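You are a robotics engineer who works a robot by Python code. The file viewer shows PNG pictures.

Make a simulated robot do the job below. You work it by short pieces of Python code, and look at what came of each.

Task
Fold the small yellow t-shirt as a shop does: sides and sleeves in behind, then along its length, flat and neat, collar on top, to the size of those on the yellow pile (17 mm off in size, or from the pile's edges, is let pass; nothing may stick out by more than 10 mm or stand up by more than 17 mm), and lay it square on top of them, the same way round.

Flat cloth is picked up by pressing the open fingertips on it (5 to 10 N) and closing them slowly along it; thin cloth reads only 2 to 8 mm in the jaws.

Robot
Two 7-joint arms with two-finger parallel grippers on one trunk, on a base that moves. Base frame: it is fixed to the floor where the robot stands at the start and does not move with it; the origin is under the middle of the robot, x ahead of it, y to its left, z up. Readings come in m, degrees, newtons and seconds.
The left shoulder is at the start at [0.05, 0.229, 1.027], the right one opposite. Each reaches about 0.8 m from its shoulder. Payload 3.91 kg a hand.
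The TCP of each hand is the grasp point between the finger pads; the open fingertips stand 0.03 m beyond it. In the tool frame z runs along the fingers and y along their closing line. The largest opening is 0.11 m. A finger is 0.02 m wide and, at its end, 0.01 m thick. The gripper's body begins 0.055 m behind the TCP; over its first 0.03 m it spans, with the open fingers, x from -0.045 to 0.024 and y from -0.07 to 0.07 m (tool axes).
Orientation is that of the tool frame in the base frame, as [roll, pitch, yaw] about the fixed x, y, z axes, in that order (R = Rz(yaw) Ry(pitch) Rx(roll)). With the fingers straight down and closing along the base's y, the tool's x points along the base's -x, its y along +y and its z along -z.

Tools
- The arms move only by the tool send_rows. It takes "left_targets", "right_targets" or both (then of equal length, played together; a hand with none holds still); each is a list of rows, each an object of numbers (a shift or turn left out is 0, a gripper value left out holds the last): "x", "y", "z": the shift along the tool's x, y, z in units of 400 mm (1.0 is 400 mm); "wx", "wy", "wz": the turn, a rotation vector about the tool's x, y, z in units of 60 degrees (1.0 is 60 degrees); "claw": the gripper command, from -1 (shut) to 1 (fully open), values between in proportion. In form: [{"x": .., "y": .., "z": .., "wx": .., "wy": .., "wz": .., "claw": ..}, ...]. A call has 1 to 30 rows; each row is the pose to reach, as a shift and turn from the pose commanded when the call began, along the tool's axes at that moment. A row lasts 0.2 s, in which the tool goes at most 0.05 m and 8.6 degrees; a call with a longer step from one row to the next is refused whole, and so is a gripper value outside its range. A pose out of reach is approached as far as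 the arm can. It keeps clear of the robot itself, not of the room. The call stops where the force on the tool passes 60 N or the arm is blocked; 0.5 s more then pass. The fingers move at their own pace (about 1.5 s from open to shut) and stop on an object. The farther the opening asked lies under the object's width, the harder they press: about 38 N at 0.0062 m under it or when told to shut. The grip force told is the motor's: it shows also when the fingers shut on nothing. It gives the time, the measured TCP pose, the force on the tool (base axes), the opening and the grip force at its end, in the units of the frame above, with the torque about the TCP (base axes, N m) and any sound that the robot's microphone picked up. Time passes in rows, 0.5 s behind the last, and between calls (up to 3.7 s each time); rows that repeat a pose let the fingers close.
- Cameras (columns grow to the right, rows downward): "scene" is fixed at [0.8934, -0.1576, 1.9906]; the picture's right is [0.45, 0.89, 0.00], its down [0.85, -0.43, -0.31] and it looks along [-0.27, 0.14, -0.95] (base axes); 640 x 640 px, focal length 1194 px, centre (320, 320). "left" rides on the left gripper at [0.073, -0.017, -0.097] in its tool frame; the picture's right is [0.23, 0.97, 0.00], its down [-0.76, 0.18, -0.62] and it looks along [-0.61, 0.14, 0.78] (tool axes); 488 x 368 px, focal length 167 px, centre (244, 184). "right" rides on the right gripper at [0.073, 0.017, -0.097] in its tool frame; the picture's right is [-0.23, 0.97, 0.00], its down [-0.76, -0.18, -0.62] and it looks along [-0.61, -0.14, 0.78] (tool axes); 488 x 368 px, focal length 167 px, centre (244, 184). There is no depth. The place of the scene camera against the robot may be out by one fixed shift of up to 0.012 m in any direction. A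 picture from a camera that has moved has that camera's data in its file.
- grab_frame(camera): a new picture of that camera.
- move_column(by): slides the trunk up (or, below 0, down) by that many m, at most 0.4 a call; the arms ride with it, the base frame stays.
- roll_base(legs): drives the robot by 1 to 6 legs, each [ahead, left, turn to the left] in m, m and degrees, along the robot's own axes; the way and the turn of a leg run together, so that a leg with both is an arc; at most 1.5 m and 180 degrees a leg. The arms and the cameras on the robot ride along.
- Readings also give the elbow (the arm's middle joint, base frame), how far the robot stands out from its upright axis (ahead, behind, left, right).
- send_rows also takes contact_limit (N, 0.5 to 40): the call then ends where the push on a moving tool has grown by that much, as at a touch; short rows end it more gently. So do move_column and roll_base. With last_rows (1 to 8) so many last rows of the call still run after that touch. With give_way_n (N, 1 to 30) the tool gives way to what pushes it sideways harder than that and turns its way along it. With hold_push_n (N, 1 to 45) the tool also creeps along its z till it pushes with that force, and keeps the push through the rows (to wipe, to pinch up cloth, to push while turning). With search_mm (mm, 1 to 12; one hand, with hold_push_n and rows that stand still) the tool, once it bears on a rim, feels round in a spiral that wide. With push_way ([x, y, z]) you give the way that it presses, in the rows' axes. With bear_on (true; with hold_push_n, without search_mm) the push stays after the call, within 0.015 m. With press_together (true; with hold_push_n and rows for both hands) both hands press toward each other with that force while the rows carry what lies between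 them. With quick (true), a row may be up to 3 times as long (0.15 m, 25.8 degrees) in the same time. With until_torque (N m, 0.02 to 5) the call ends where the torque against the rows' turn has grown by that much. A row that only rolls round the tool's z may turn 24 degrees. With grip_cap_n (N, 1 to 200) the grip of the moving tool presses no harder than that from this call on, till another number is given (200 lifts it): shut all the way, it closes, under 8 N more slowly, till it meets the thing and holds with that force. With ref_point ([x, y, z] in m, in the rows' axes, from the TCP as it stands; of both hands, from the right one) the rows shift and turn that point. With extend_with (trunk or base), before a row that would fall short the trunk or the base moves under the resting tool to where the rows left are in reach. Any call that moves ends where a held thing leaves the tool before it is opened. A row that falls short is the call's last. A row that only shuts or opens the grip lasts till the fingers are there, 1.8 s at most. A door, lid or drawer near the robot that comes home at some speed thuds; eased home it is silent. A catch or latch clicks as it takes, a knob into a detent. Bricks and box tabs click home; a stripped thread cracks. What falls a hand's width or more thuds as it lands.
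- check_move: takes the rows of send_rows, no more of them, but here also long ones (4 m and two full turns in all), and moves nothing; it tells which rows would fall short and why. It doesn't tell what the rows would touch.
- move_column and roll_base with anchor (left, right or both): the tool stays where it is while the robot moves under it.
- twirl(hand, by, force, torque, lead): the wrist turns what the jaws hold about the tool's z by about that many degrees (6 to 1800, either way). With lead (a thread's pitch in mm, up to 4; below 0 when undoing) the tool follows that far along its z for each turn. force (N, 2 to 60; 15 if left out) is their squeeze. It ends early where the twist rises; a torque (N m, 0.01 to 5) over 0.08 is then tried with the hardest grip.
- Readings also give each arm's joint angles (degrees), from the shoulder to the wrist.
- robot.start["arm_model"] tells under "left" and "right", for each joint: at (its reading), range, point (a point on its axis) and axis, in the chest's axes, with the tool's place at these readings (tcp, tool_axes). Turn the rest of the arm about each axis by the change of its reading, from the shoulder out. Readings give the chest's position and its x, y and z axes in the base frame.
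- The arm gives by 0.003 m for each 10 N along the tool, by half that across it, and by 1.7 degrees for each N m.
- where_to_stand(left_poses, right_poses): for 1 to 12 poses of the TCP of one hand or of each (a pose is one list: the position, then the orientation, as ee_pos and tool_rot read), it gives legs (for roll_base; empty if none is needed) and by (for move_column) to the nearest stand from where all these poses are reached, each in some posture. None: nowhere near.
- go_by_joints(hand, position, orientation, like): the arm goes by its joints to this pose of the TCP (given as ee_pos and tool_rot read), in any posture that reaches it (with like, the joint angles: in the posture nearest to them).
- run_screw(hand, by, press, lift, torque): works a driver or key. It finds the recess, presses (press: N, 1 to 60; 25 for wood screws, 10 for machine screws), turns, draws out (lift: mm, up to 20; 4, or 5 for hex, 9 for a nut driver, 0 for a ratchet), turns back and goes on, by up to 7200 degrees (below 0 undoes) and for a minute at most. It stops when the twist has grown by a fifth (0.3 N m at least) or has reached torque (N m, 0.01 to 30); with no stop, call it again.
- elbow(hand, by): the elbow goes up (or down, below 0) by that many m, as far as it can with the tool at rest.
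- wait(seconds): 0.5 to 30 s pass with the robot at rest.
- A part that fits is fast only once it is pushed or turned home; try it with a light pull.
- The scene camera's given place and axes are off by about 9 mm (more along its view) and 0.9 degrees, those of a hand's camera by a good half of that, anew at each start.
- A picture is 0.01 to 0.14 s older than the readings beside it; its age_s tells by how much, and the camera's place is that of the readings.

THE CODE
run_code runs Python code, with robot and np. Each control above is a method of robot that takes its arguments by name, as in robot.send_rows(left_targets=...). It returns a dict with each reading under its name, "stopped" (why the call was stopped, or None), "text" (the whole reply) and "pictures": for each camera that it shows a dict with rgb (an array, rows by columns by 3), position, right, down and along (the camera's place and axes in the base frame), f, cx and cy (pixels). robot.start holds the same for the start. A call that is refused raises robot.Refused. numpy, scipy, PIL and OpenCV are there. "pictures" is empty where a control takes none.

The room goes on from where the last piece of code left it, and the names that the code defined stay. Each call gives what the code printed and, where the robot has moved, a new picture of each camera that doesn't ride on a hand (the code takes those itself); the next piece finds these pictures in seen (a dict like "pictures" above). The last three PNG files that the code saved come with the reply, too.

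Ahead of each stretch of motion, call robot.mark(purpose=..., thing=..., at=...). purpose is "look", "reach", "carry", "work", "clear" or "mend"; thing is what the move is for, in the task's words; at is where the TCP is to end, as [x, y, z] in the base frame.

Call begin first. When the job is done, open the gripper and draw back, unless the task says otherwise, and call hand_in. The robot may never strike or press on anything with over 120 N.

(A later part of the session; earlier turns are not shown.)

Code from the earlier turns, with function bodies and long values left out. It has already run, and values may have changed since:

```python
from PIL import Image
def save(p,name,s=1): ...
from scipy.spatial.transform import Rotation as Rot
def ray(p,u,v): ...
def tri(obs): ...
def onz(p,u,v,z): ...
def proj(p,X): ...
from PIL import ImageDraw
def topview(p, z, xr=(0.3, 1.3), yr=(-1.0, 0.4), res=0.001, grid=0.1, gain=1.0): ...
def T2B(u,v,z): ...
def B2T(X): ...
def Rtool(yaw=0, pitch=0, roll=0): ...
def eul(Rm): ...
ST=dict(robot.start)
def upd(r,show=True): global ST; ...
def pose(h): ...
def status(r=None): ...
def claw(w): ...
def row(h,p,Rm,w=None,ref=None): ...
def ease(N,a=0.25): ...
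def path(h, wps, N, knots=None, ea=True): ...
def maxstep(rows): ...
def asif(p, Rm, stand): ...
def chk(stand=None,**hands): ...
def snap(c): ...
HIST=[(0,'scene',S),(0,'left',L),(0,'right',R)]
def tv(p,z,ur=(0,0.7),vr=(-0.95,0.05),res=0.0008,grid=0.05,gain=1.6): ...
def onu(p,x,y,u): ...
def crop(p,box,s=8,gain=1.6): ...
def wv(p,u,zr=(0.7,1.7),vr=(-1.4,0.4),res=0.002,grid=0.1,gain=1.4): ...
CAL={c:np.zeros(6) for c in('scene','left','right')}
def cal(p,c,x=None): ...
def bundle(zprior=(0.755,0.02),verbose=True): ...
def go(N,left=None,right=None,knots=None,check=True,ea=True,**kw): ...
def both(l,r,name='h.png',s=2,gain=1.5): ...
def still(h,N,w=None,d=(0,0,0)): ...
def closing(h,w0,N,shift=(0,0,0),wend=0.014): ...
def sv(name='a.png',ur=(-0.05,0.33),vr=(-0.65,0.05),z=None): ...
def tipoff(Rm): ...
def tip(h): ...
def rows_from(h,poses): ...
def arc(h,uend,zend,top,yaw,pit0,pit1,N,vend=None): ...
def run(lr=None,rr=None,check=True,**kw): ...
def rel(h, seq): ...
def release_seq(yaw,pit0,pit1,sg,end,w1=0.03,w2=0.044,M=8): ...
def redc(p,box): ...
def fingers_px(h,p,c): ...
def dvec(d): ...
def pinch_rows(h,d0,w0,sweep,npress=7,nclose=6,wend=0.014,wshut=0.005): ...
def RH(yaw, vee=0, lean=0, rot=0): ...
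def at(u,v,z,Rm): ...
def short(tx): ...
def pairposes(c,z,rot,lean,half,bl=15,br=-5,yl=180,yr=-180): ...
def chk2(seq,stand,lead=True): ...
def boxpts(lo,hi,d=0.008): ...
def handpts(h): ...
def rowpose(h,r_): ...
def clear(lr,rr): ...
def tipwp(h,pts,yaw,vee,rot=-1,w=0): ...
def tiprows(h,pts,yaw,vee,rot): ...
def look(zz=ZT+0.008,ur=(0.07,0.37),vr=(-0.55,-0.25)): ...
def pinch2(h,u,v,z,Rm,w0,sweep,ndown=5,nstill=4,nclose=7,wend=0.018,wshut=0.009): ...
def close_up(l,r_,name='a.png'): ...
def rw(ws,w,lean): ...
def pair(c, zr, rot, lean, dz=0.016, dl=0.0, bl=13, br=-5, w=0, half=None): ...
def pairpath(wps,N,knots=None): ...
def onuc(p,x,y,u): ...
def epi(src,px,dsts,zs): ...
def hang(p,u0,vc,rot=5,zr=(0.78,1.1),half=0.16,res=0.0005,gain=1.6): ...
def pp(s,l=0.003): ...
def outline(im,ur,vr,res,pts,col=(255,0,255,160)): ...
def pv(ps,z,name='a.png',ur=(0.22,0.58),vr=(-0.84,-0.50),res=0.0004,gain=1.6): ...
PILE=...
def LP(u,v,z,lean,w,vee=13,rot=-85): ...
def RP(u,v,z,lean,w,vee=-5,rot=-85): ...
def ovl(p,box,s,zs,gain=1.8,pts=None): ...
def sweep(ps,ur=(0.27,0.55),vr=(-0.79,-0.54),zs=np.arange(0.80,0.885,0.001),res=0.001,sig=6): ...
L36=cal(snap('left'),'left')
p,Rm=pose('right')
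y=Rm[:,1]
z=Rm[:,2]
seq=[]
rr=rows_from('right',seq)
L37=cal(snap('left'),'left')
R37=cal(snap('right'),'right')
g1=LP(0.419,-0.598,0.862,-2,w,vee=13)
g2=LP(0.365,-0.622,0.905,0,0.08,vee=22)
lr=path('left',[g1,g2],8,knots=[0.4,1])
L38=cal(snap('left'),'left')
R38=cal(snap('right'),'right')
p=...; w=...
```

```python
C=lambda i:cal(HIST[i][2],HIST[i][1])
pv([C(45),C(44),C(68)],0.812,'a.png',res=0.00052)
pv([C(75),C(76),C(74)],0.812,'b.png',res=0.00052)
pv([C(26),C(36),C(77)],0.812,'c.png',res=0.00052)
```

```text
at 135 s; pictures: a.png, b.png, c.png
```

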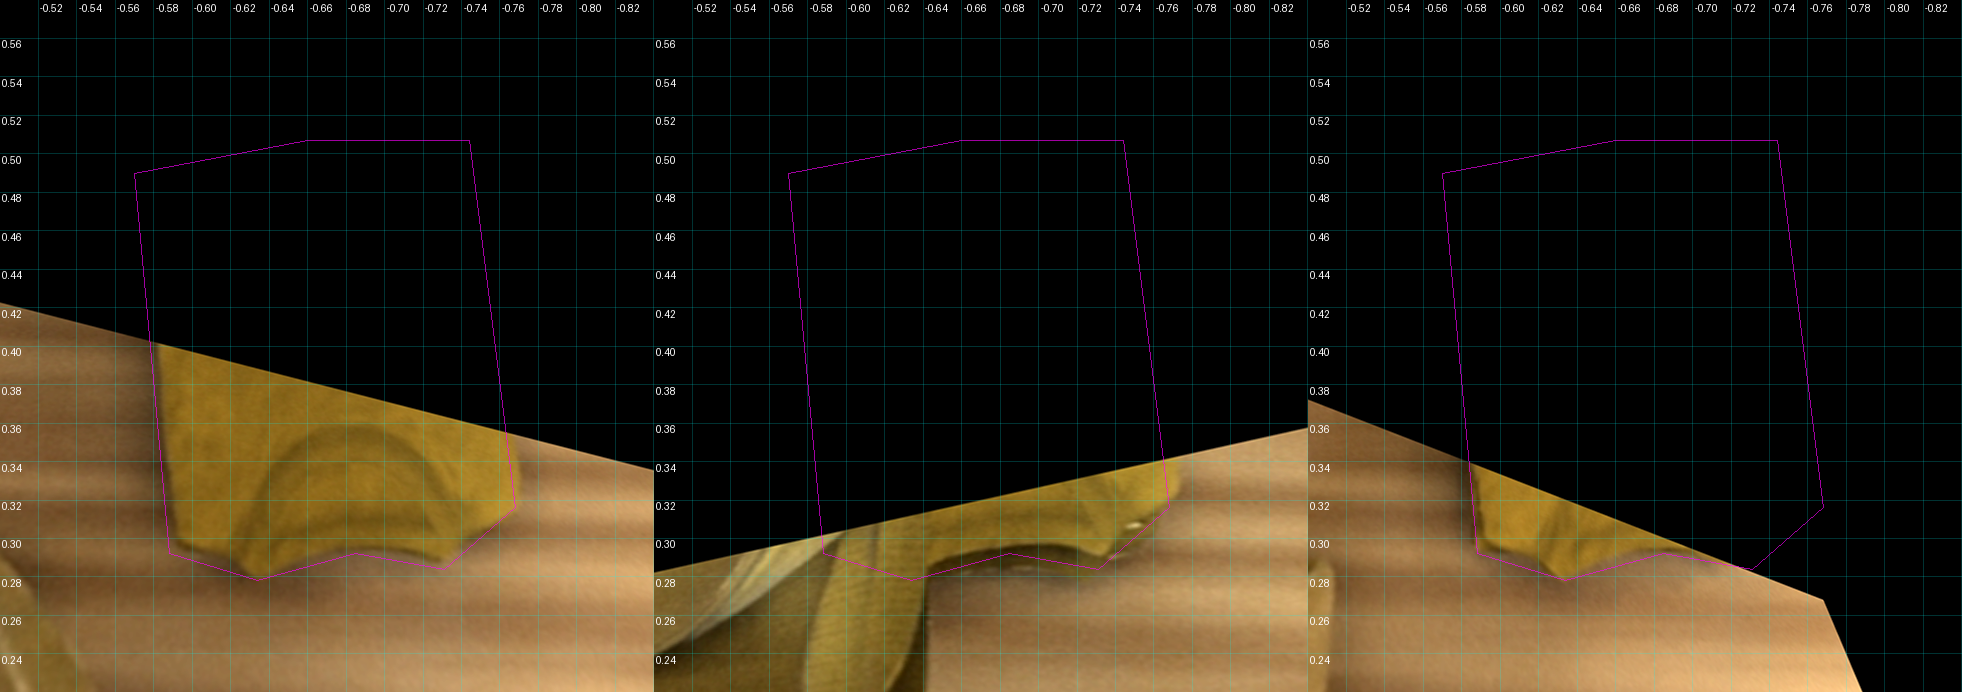

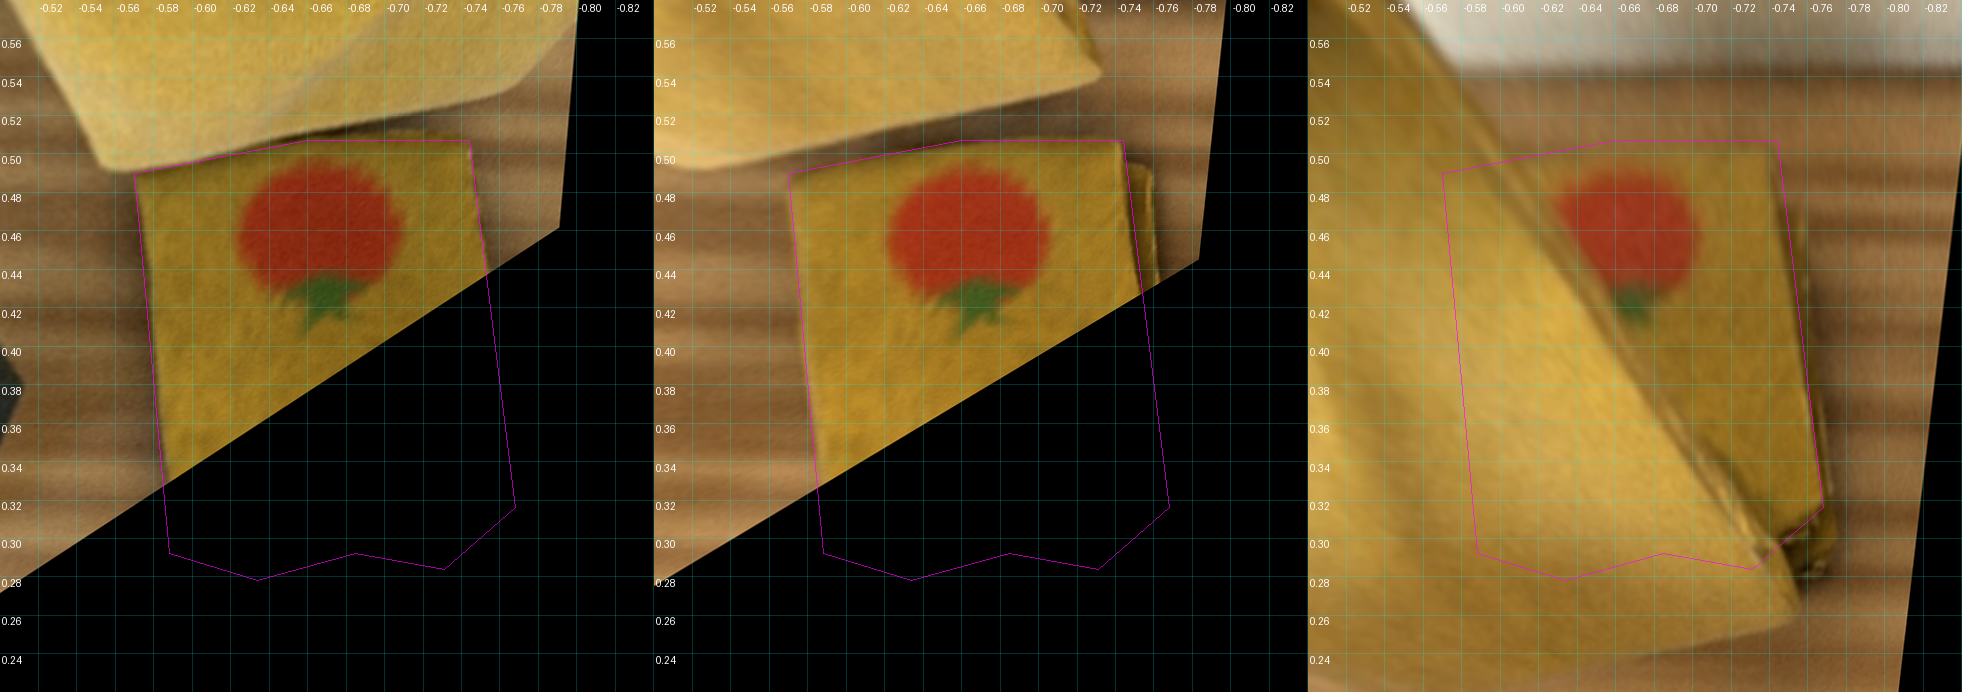

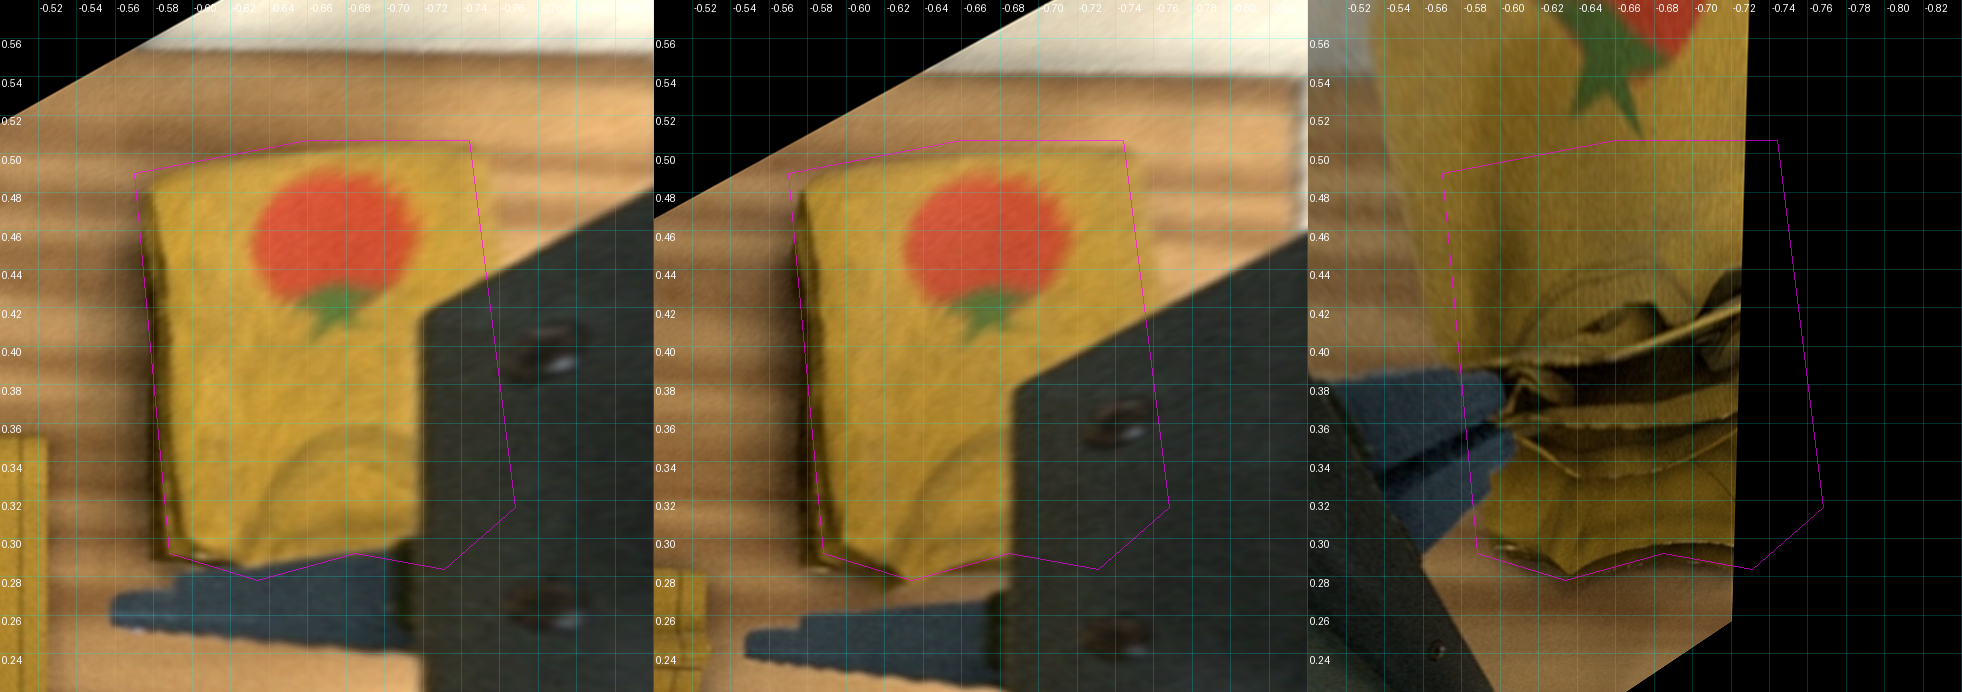

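```python
print([(i,tt) for i,(tt,c,p) in enumerate(HIST) if c=='scene'])
print(list(CAL.keys()))
sc=[(i,tt,p) for i,(tt,c,p) in enumerate(HIST) if c=='scene']
ims=[]
for i,tt,p in sc:
    if 60<tt<100:
        q=cal(p,'scene') if 'scene' in CAL else p
        im=tv(q,0.785,ur=(0.08,0.42),vr=(-0.66,-0.06),res=0.001,grid=0.02,gain=1.5);ImageDraw.Draw(im).text((200,20),f'{i} {tt}',fill='red');ims.append(im)
W=Image.new('RGB',(600*3,340*((len(ims)+2)//3)))
for k,im in enumerate(ims):W.paste(im,(600*(k%3),340*(k//3)))
W.save('a.png')
```

```text
[(0, 0), (7, 4.2), (14, 18.5), (17, 21.0), (20, 25.2), (23, 29.0), (25, 35.6), (31, 45.6), (34, 49.6), (37, 53.7), (40, 58.1), (43, 64.1), (46, 67.8), (49, 72.9), (52, 75.9), (55, 83.4), (66, 92.8), (69, 97.1), (72, 102.7), (87, 123.2)]
['scene', 'left', 'right']
at 135 s; pictures: a.png
```

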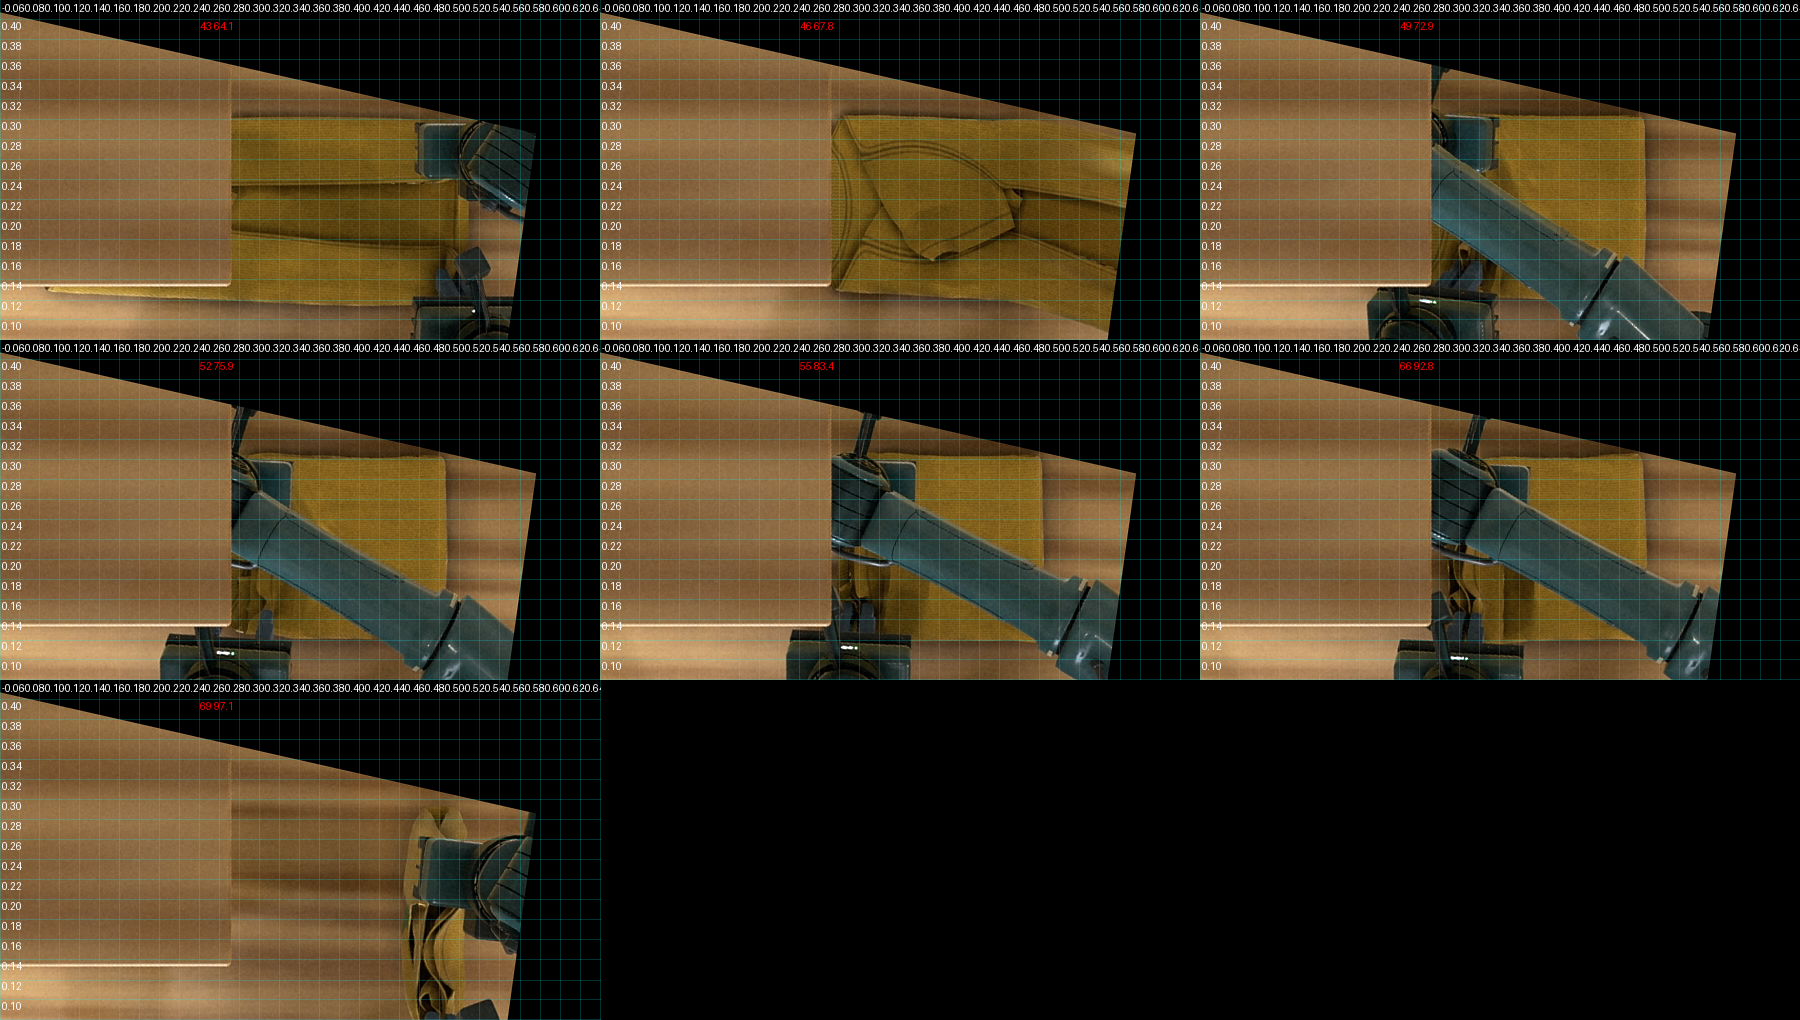

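```python
us,vs,Z,Q=sweep([L37,L38],sig=5)
print('      '+' '.join('%6.2f'%v for v in vs[30:210:10]))
for i in range(40,len(us)-10,10):
    print('%.3f '%us[i]+' '.join(('%6.3f'%Z[i,j]) if Q[i,j]>0.7 else '   .  ' for j in range(30,210,10)))
pv([L37,L38],0.845,'a.png')
crop(L38,(120,0,350,200),7,1.9).save('b.png')
```

```text
-0.57  -0.58  -0.59  -0.60  -0.61  -0.62  -0.63  -0.64  -0.65  -0.66  -0.67  -0.68  -0.69  -0.70  -0.71  -0.72  -0.73  -0.74
0.510  0.814  0.817  0.821  0.826  0.855  0.828  0.867    .      .      .      .      .      .      .      .      .      .      .  
0.500    .      .    0.829  0.834  0.836  0.838  0.841  0.842    .      .      .      .      .      .      .      .      .      .  
0.490    .      .      .    0.839  0.841  0.843  0.847  0.847  0.847    .      .      .      .      .      .      .      .      .  
0.480    .      .      .      .    0.825  0.848  0.851  0.852  0.850    .      .      .      .      .      .      .      .      .  
0.470    .      .      .      .    0.814  0.854  0.856  0.858    .      .      .      .      .      .      .      .      .      .  
0.460    .      .      .      .      .    0.844  0.863    .      .      .      .      .      .      .      .      .      .      .  
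0.450    .      .      .      .      .    0.849  0.855  0.844  0.841  0.839    .      .      .      .      .      .      .      .  
0.440    .      .      .      .      .      .    0.851  0.846  0.843  0.840  0.837    .      .      .      .      .      .      .  
0.430    .      .      .      .      .      .    0.849  0.847  0.845  0.841  0.839    .      .      .      .      .      .      .  
0.420    .      .      .      .      .      .      .    0.847  0.845  0.845  0.843    .      .      .      .      .      .      .  
0.410  0.816    .      .      .      .      .      .    0.846  0.846  0.846  0.845    .      .      .      .      .      .      .  
0.400    .      .      .      .      .      .      .      .    0.848  0.849    .      .      .      .      .      .      .      .  
0.390    .      .      .      .      .      .      .      .      .      .      .      .      .      .      .      .      .      .  
0.380    .      .      .      .      .      .      .      .      .      .      .      .      .      .      .      .      .      .  
0.370    .      .      .      .      .      .      .      .      .      .      .      .      .      .      .      .      .      .  
0.360    .      .      .      .      .      .    0.845  0.844    .    0.839  0.839  0.839    .      .      .      .      .      .  
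0.350    .      .      .      .      .    0.843  0.844  0.844    .      .      .      .    0.840    .      .      .      .      .  
0.340    .      .      .      .    0.844  0.843  0.844    .      .      .    0.834  0.833    .    0.839    .      .      .      .  
0.330    .      .      .    0.844  0.843  0.843  0.841    .      .      .      .    0.829    .    0.839    .      .      .      .  
0.320    .      .      .    0.843  0.843  0.841  0.840  0.838  0.836  0.828  0.828  0.828    .    0.838  0.831    .      .      .  
0.310    .      .      .      .    0.841  0.840  0.839    .      .      .      .    0.827  0.829  0.831  0.828    .      .      .  
0.300    .      .      .      .      .      .      .      .    0.829    .    0.826  0.827  0.828  0.829  0.823  0.814    .      .  
0.290    .      .      .      .      .      .      .      .      .      .      .      .    0.828  0.827  0.820    .      .      .
at 135 s; pictures: a.png, b.png
```

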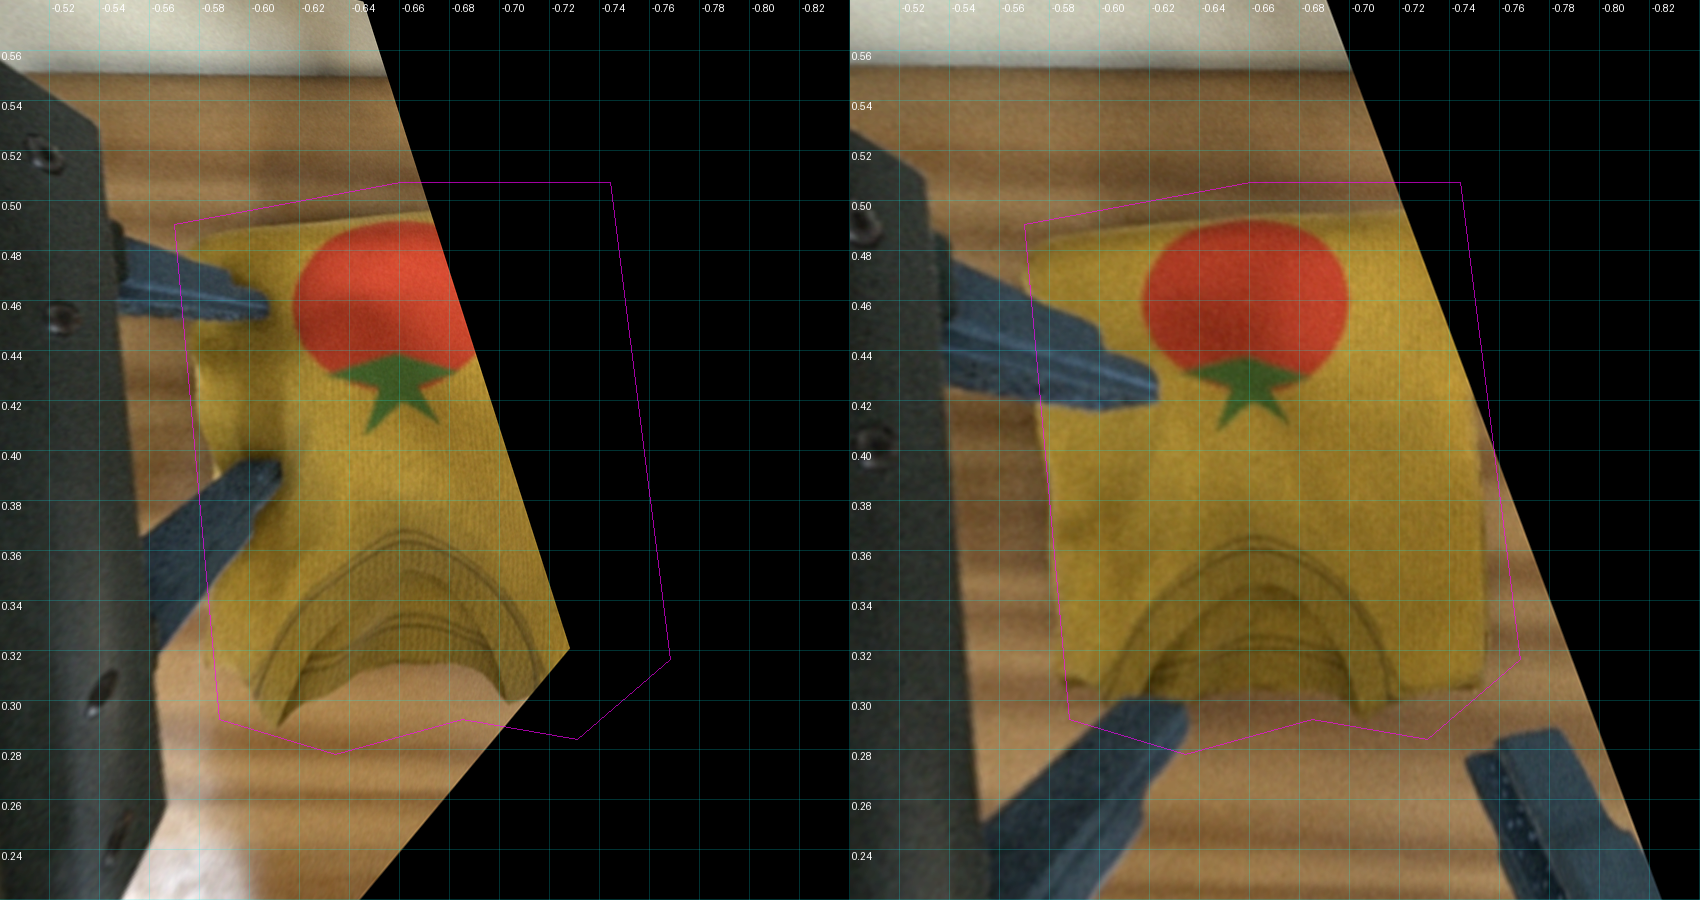

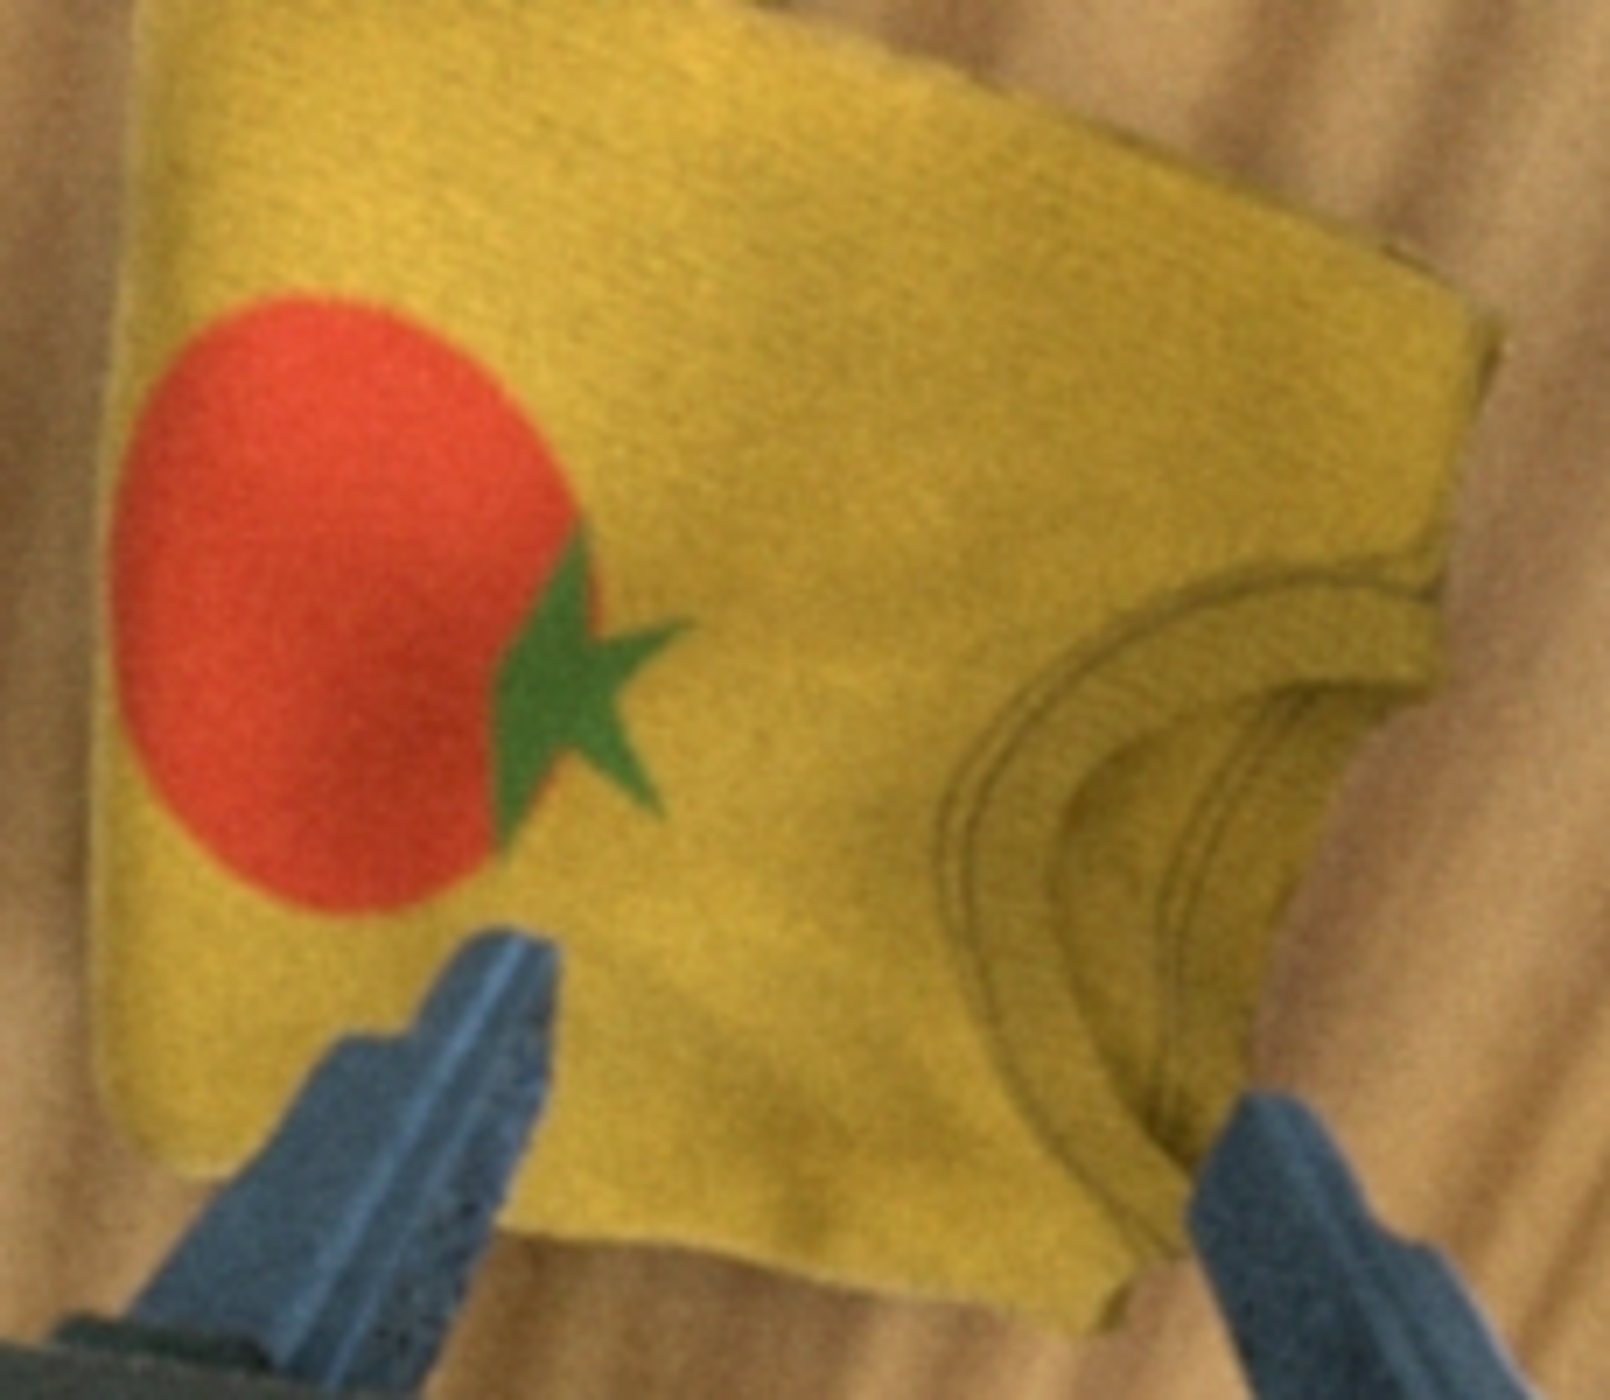

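```python
def onv(p,x,y,v):
    o,d=ray(p,x,y);o_=B2T(o);d_=B2T(o+d)-o_;return o_+d_*(v-o_[1])/d_[1]
def onu(p,x,y,u):
    o,d=ray(p,x,y);o_=B2T(o);d_=B2T(o+d)-o_;return o_+d_*(u-o_[0])/d_[0]
print(B2T(R38['position']))
for x,y in [(620,915),(680,965),(750,1040),(450,745),(380,600),(300,465),(180,210)]:
    X,Y=150+x/8,85+y/8
    print((x,y),[onv(R38,X,Y,v).round(3) for v in (-0.585,-0.60,-0.62)],[onu(R38,X,Y,u).round(3) for u in (0.475,0.49)])
crop(R38,(195,160,290,230),14,1.6).save('a.png')
```

```text
[ 0.18552888 -0.8462164   0.92705053]
(620, 915) [array([ 0.391, -0.585,  0.848]), array([ 0.379, -0.6  ,  0.853]), array([ 0.364, -0.62 ,  0.859])] [array([ 0.475, -0.479,  0.816]), array([ 0.49 , -0.46 ,  0.811])]
(680, 965) [array([ 0.368, -0.585,  0.848]), array([ 0.357, -0.6  ,  0.853]), array([ 0.343, -0.62 ,  0.859])] [array([ 0.475, -0.431,  0.801]), array([ 0.49 , -0.409,  0.795])]
(750, 1040) [array([ 0.339, -0.585,  0.851]), array([ 0.33 , -0.6  ,  0.855]), array([ 0.318, -0.62 ,  0.861])] [array([ 0.475, -0.353,  0.783]), array([ 0.49 , -0.328,  0.775])]
(450, 745) [array([ 0.481, -0.585,  0.843]), array([ 0.464, -0.6  ,  0.848]), array([ 0.441, -0.62 ,  0.854])] [array([ 0.475, -0.59 ,  0.845]), array([ 0.49 , -0.577,  0.84 ])]
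(380, 600) [array([ 0.56 , -0.585,  0.82 ]), array([ 0.538, -0.6  ,  0.826]), array([ 0.51 , -0.62 ,  0.834])] [array([ 0.475, -0.644,  0.844]), array([ 0.49 , -0.634,  0.84 ])]
(300, 465) [array([ 0.662, -0.585,  0.796]), array([ 0.634, -0.6  ,  0.803]), array([ 0.598, -0.62 ,  0.813])] [array([ 0.475, -0.687,  0.847]), array([ 0.49 , -0.679,  0.843])]
(180, 210) [array([ 0.954, -0.585,  0.712]), array([ 0.91 , -0.6  ,  0.724]), array([ 0.851, -0.62 ,  0.74 ])] [array([ 0.475, -0.748,  0.846]), array([ 0.49 , -0.743,  0.842])]
at 135 s; pictures: a.png
```

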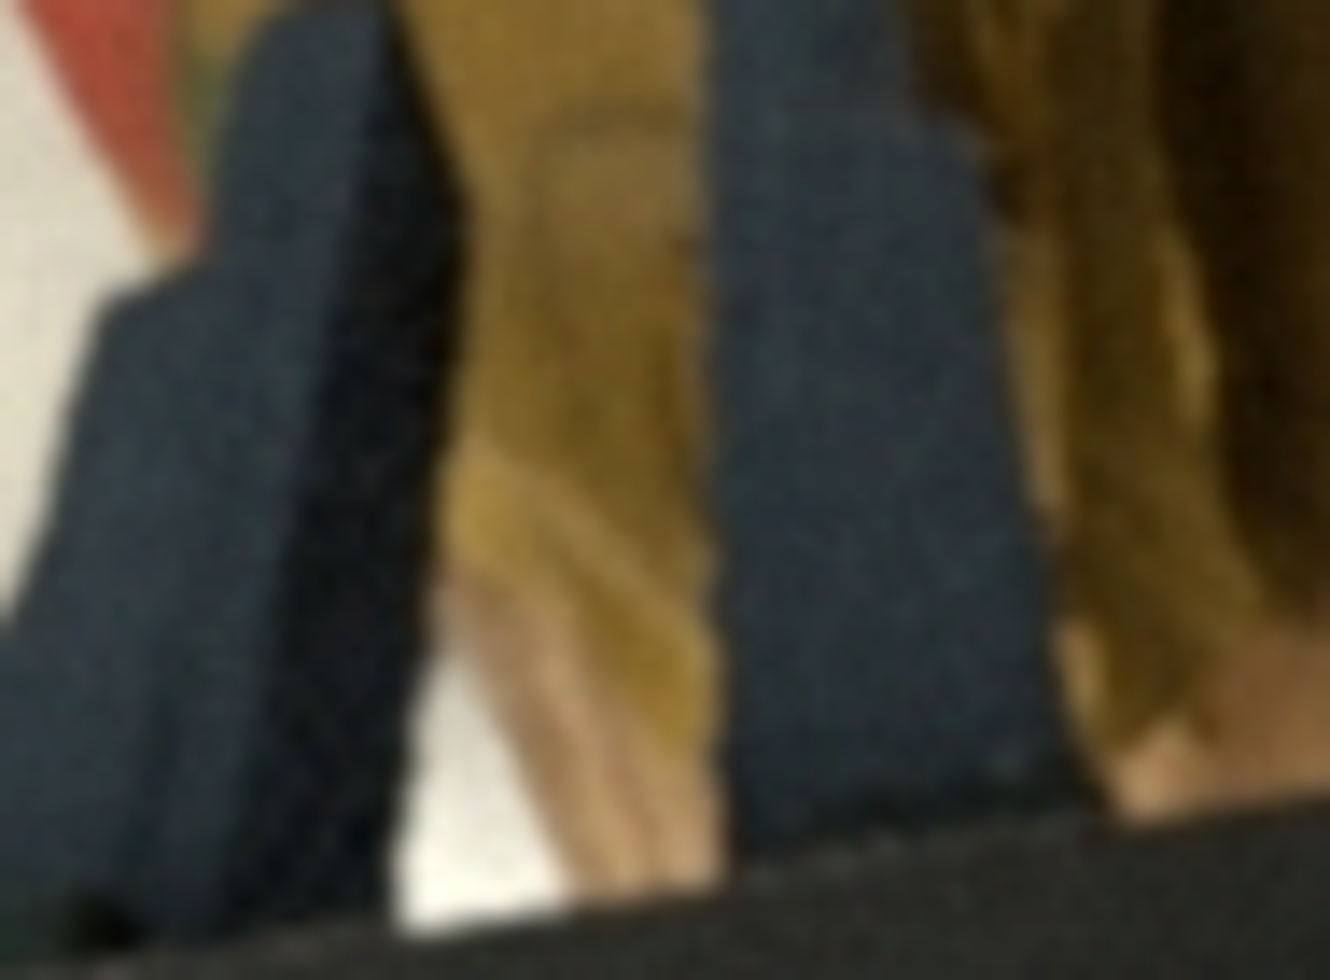

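```python
wL=0.09;wR=0.09
lw=[LP(0.374,-0.601,0.872,0,wL,vee=13,rot=-87),LP(0.374,-0.601,0.834,0,wL,vee=13,rot=-87)]
rw=[RP(0.335,-0.742,0.895,-28,wR,vee=-5,rot=-86),RP(0.378,-0.732,0.872,0,wR,vee=-5,rot=-87),RP(0.378,-0.732,0.829,0,wR,vee=-5,rot=-87)]
N=15
lr=path('left',lw,N,knots=[0.7,1]);rr=path('right',rw,N,knots=[0.33,0.7,1])
print(maxstep(lr),maxstep(rr),clear(lr,rr))
print(robot.check_move(left_targets=lr,right_targets=rr)['text'][:600])
# lowest fingertip along the way
def lowtip(h,rows,w):
    o=[]
    for r_ in rows:
        p,Rm=rowpose(h,r_);c=[B2T(p+Rm@np.array([0,s*(w/2+0.01),0.03])) for s in(-1,1)];c.sort(key=lambda x:x[2]);o.append(c[0].round(3))
    return o
print(lowtip('right',rr,wR))
```

```text
(0.0103, 1.04) (0.0172, 6.16) hands apart 0.022, top under shelf 1.181
every row is in reach
[array([ 0.254, -0.752,  0.827]), array([ 0.259, -0.751,  0.836]), array([ 0.266, -0.75 ,  0.848]), array([ 0.275, -0.748,  0.86 ]), array([ 0.283, -0.746,  0.867]), array([ 0.292, -0.744,  0.871]), array([ 0.303, -0.741,  0.873]), array([ 0.314, -0.738,  0.873]), array([ 0.322, -0.736,  0.873]), array([ 0.433, -0.729,  0.872]), array([ 0.433, -0.729,  0.863]), array([ 0.433, -0.729,  0.852]), array([ 0.433, -0.729,  0.841]), array([ 0.433, -0.729,  0.833]), array([ 0.433, -0.729,  0.829])]
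at 135 s; pictures: scene
```

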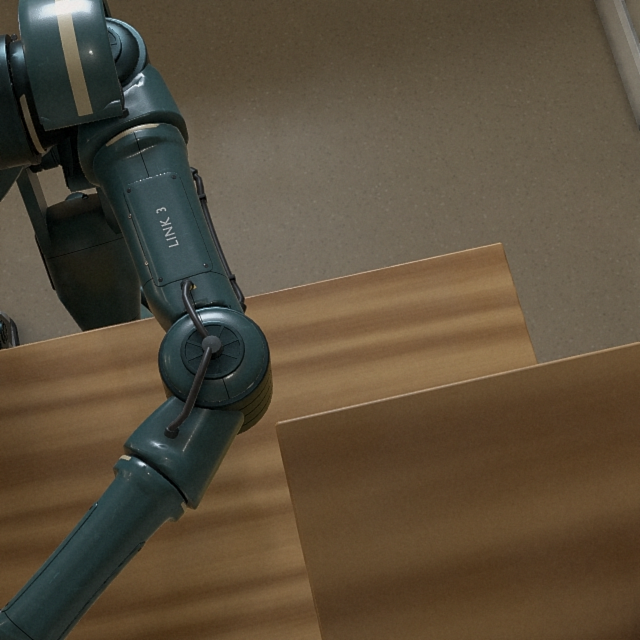

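```python
robot.mark(purpose='reach',thing='sides of the yellow t-shirt',at=[float(x) for x in rw[-1][0]])
run(lr,rr)
L39=cal(snap('left'),'left');R39=cal(snap('right'),'right')
both(L39,R39,'h.png',s=2,gain=1.5)
pv([L39,R39],0.838,'a.png')
print(tip('left'),tip('right'))
```

```text
[(0.0103, 1.04), (0.0172, 6.16)]
t 138.3 stopped None
left uvz [ 0.374  -0.5938  0.8637] z [ 0.01 -0.23 -0.97] x [ 0.05 -0.97  0.23] F [-0.   0.1  1.8] w 0.0904 g 0.0 q [93.5, 10.6, -92.9, 58.5, -77.4, 79.4, -40.1] elb [ 0.16 -0.34  1.05]
right uvz [ 0.378  -0.7344  0.8597] z [-0.    0.09 -1.  ] x [ 0.05 -0.99 -0.09] F [0.1 0.  2. ] w 0.0898 g 0.1 q [85.6, 21.5, -77.6, 63.5, -94.5, 94.6, 128.3] elb [ 0.14 -0.93  1.01]
base [-0.202 -0.609] -0.1 chest [0.2035, -0.2963, 1.0297]
[ 0.37447303 -0.60080787  0.83452908] [ 0.37789685 -0.73171283  0.82981877]
at 138 s; pictures: scene, h.png, a.png
```

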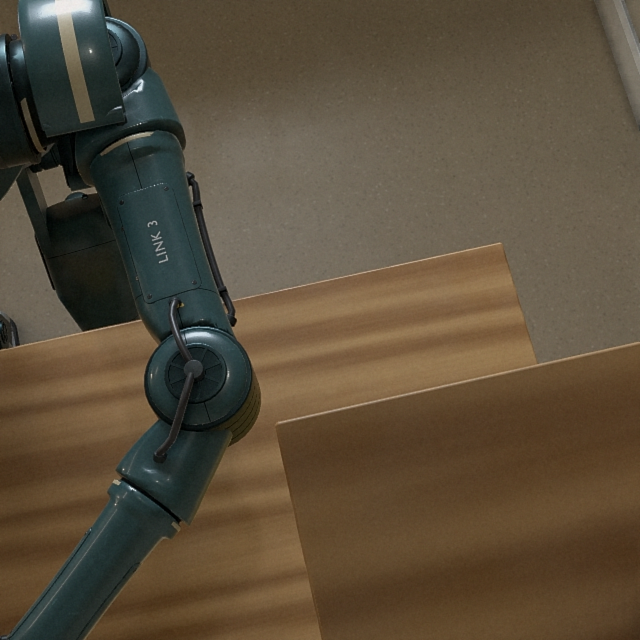

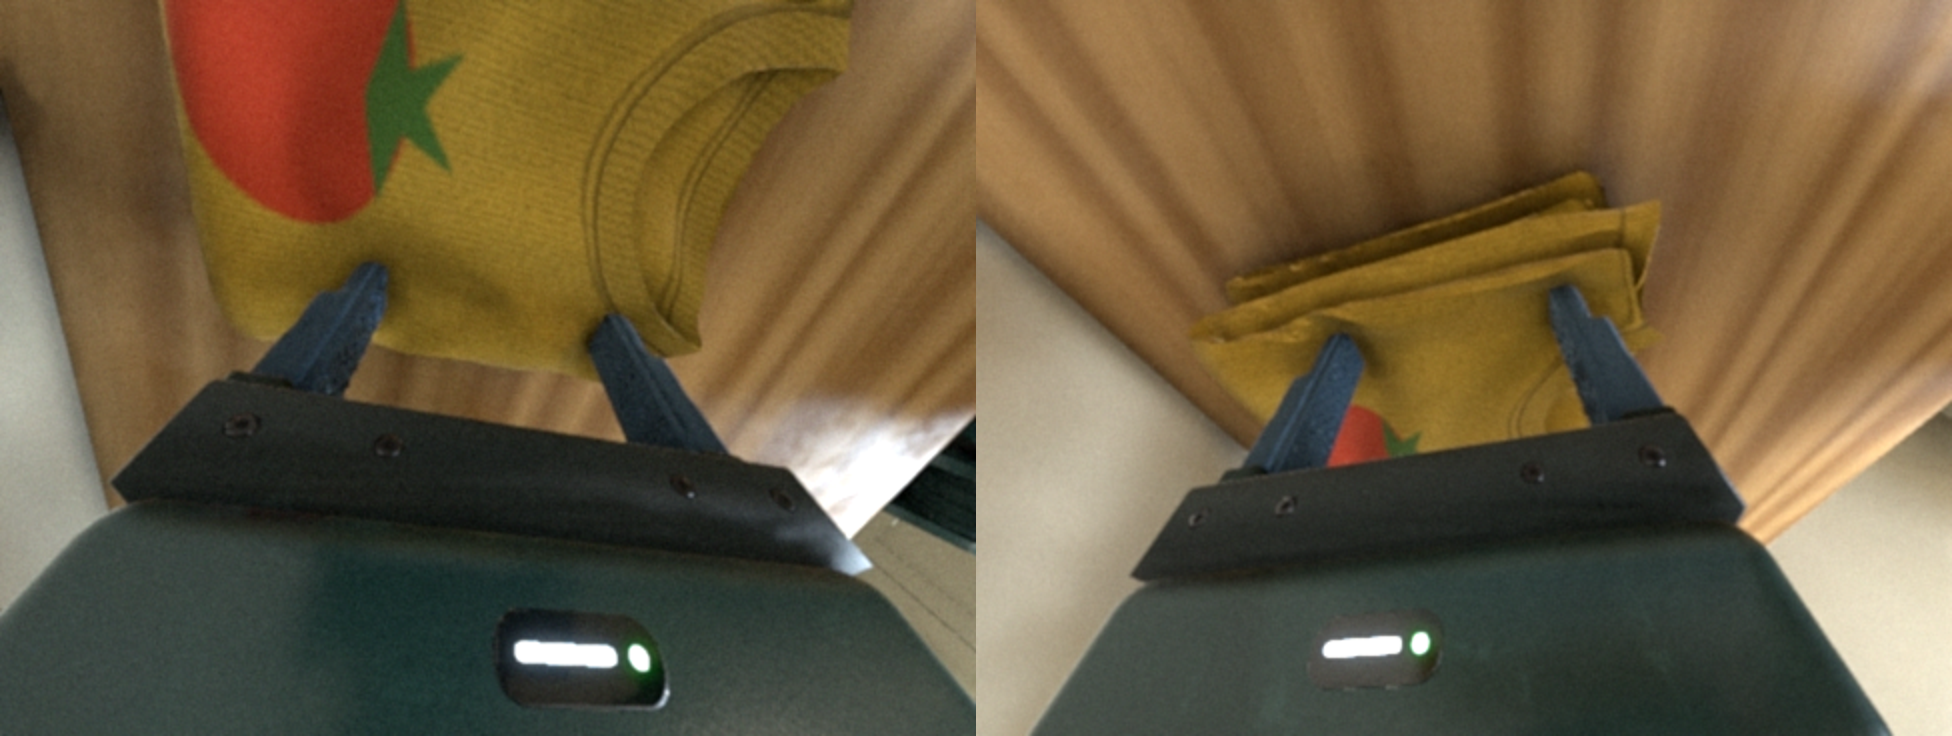

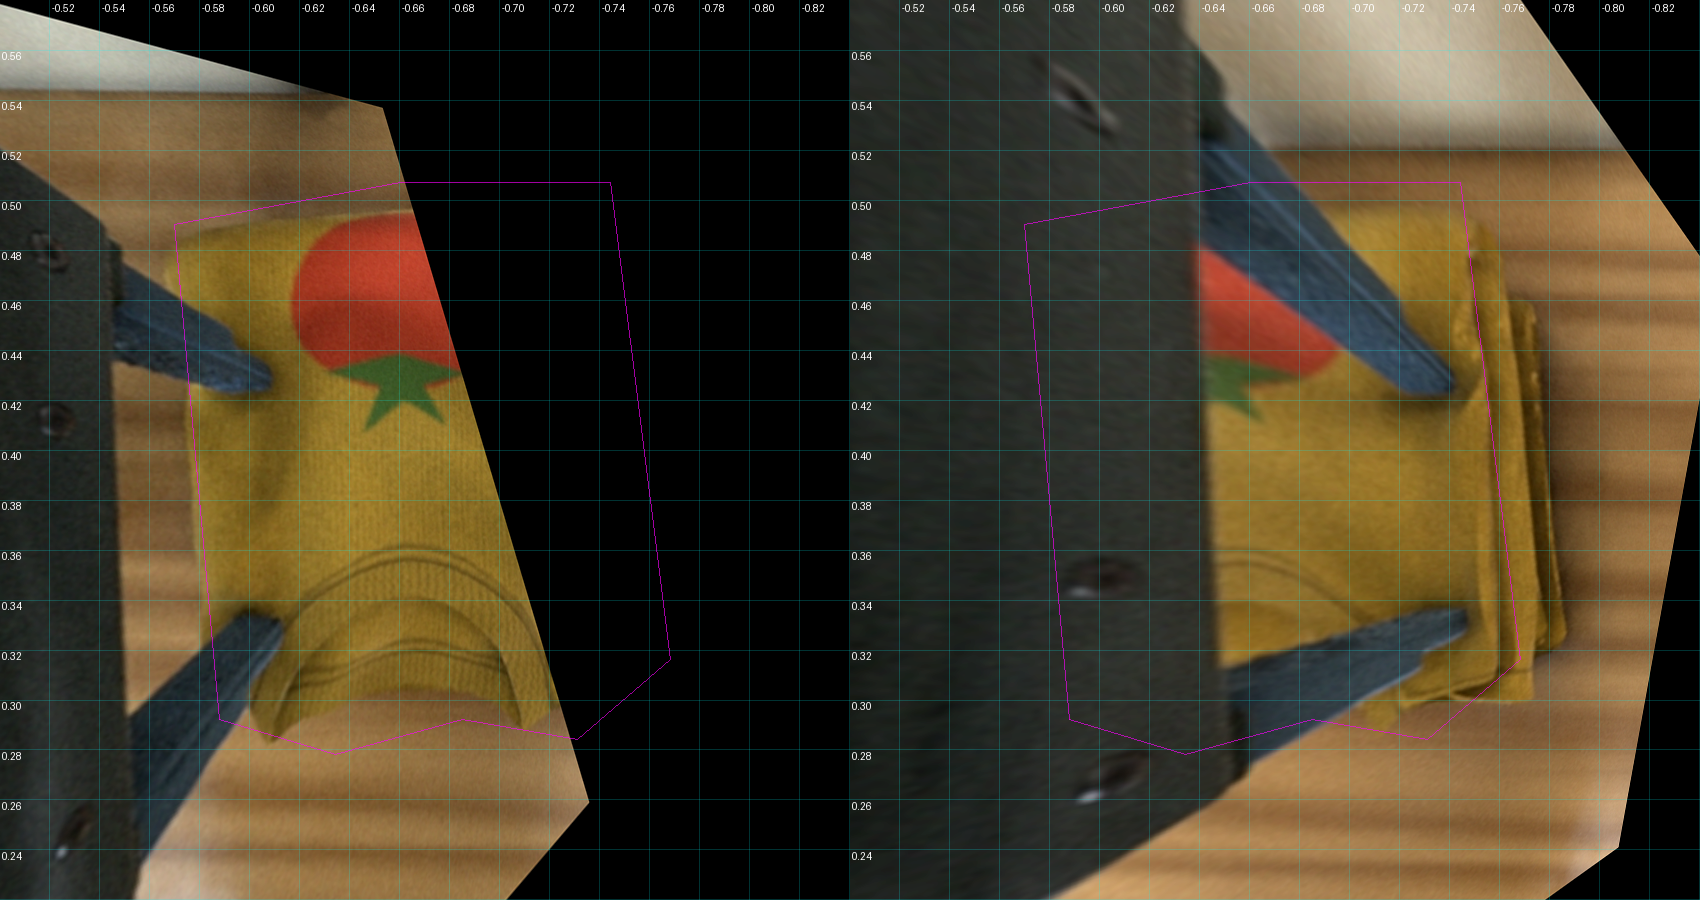

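```python
print(ST['left_torque'],ST['right_torque'])
def turned(h,du,dv,deg,w,N=6,dz=0):
    p,Rm=pose(h);return [row(h,p+dvec((du*s,dv*s,dz*s)),Rot.from_euler('z',deg*s,degrees=True).as_matrix()@Rm,w[min(i,len(w)-1)]) for i,s in enumerate(ease(N))]
ws=[0.094,0.094,0.094,0.098]
lr=turned('left',-0.0015,-0.0042,3.2,ws,dz=-0.0005);rr=turned('right',0.0015,-0.0045,3.4,ws,dz=-0.0003)
print(clear(lr,rr))
robot.mark(purpose='work',thing='yellow t-shirt (smooth and square it)',at=[float(x) for x in rowpose('right',rr[-1])[0]])
run(lr,rr)
L40=cal(snap('left'),'left');R40=cal(snap('right'),'right')
both(L40,R40,'h.png',s=2,gain=1.5)
pv([L40,R40],0.838,'a.png')
print(tip('left'),tip('right'))
```

```text
[-0.01, -0.07, 0.0] [0.0, 0.0, 0.0]
hands apart 0.024, top under shelf 1.115
[(0.0009, 0.64), (0.001, 0.68)]
t 140.0 stopped None
left uvz [ 0.3728 -0.5978  0.8632] z [ 0.03 -0.23 -0.97] x [ 0.1  -0.97  0.23] F [-0.4  0.6  1.2] w 0.0982 g 0.1 q [93.8, 10.2, -93.4, 59.0, -77.9, 78.9, -35.8] elb [ 0.16 -0.34  1.05]
right uvz [ 0.38   -0.7385  0.8595] z [-0.01  0.09 -1.  ] x [ 0.11 -0.99 -0.09] F [-1.   0.9  2. ] w 0.0974 g 0.1 q [85.6, 21.7, -77.6, 62.8, -94.3, 94.6, 123.9] elb [ 0.14 -0.93  1.01]
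base [-0.202 -0.609] -0.1 chest [0.2035, -0.2962, 1.0297]
[ 0.37358296 -0.60459171  0.8339809 ] [ 0.37978302 -0.73581478  0.82962365]
at 140 s; pictures: scene, h.png, a.png
```

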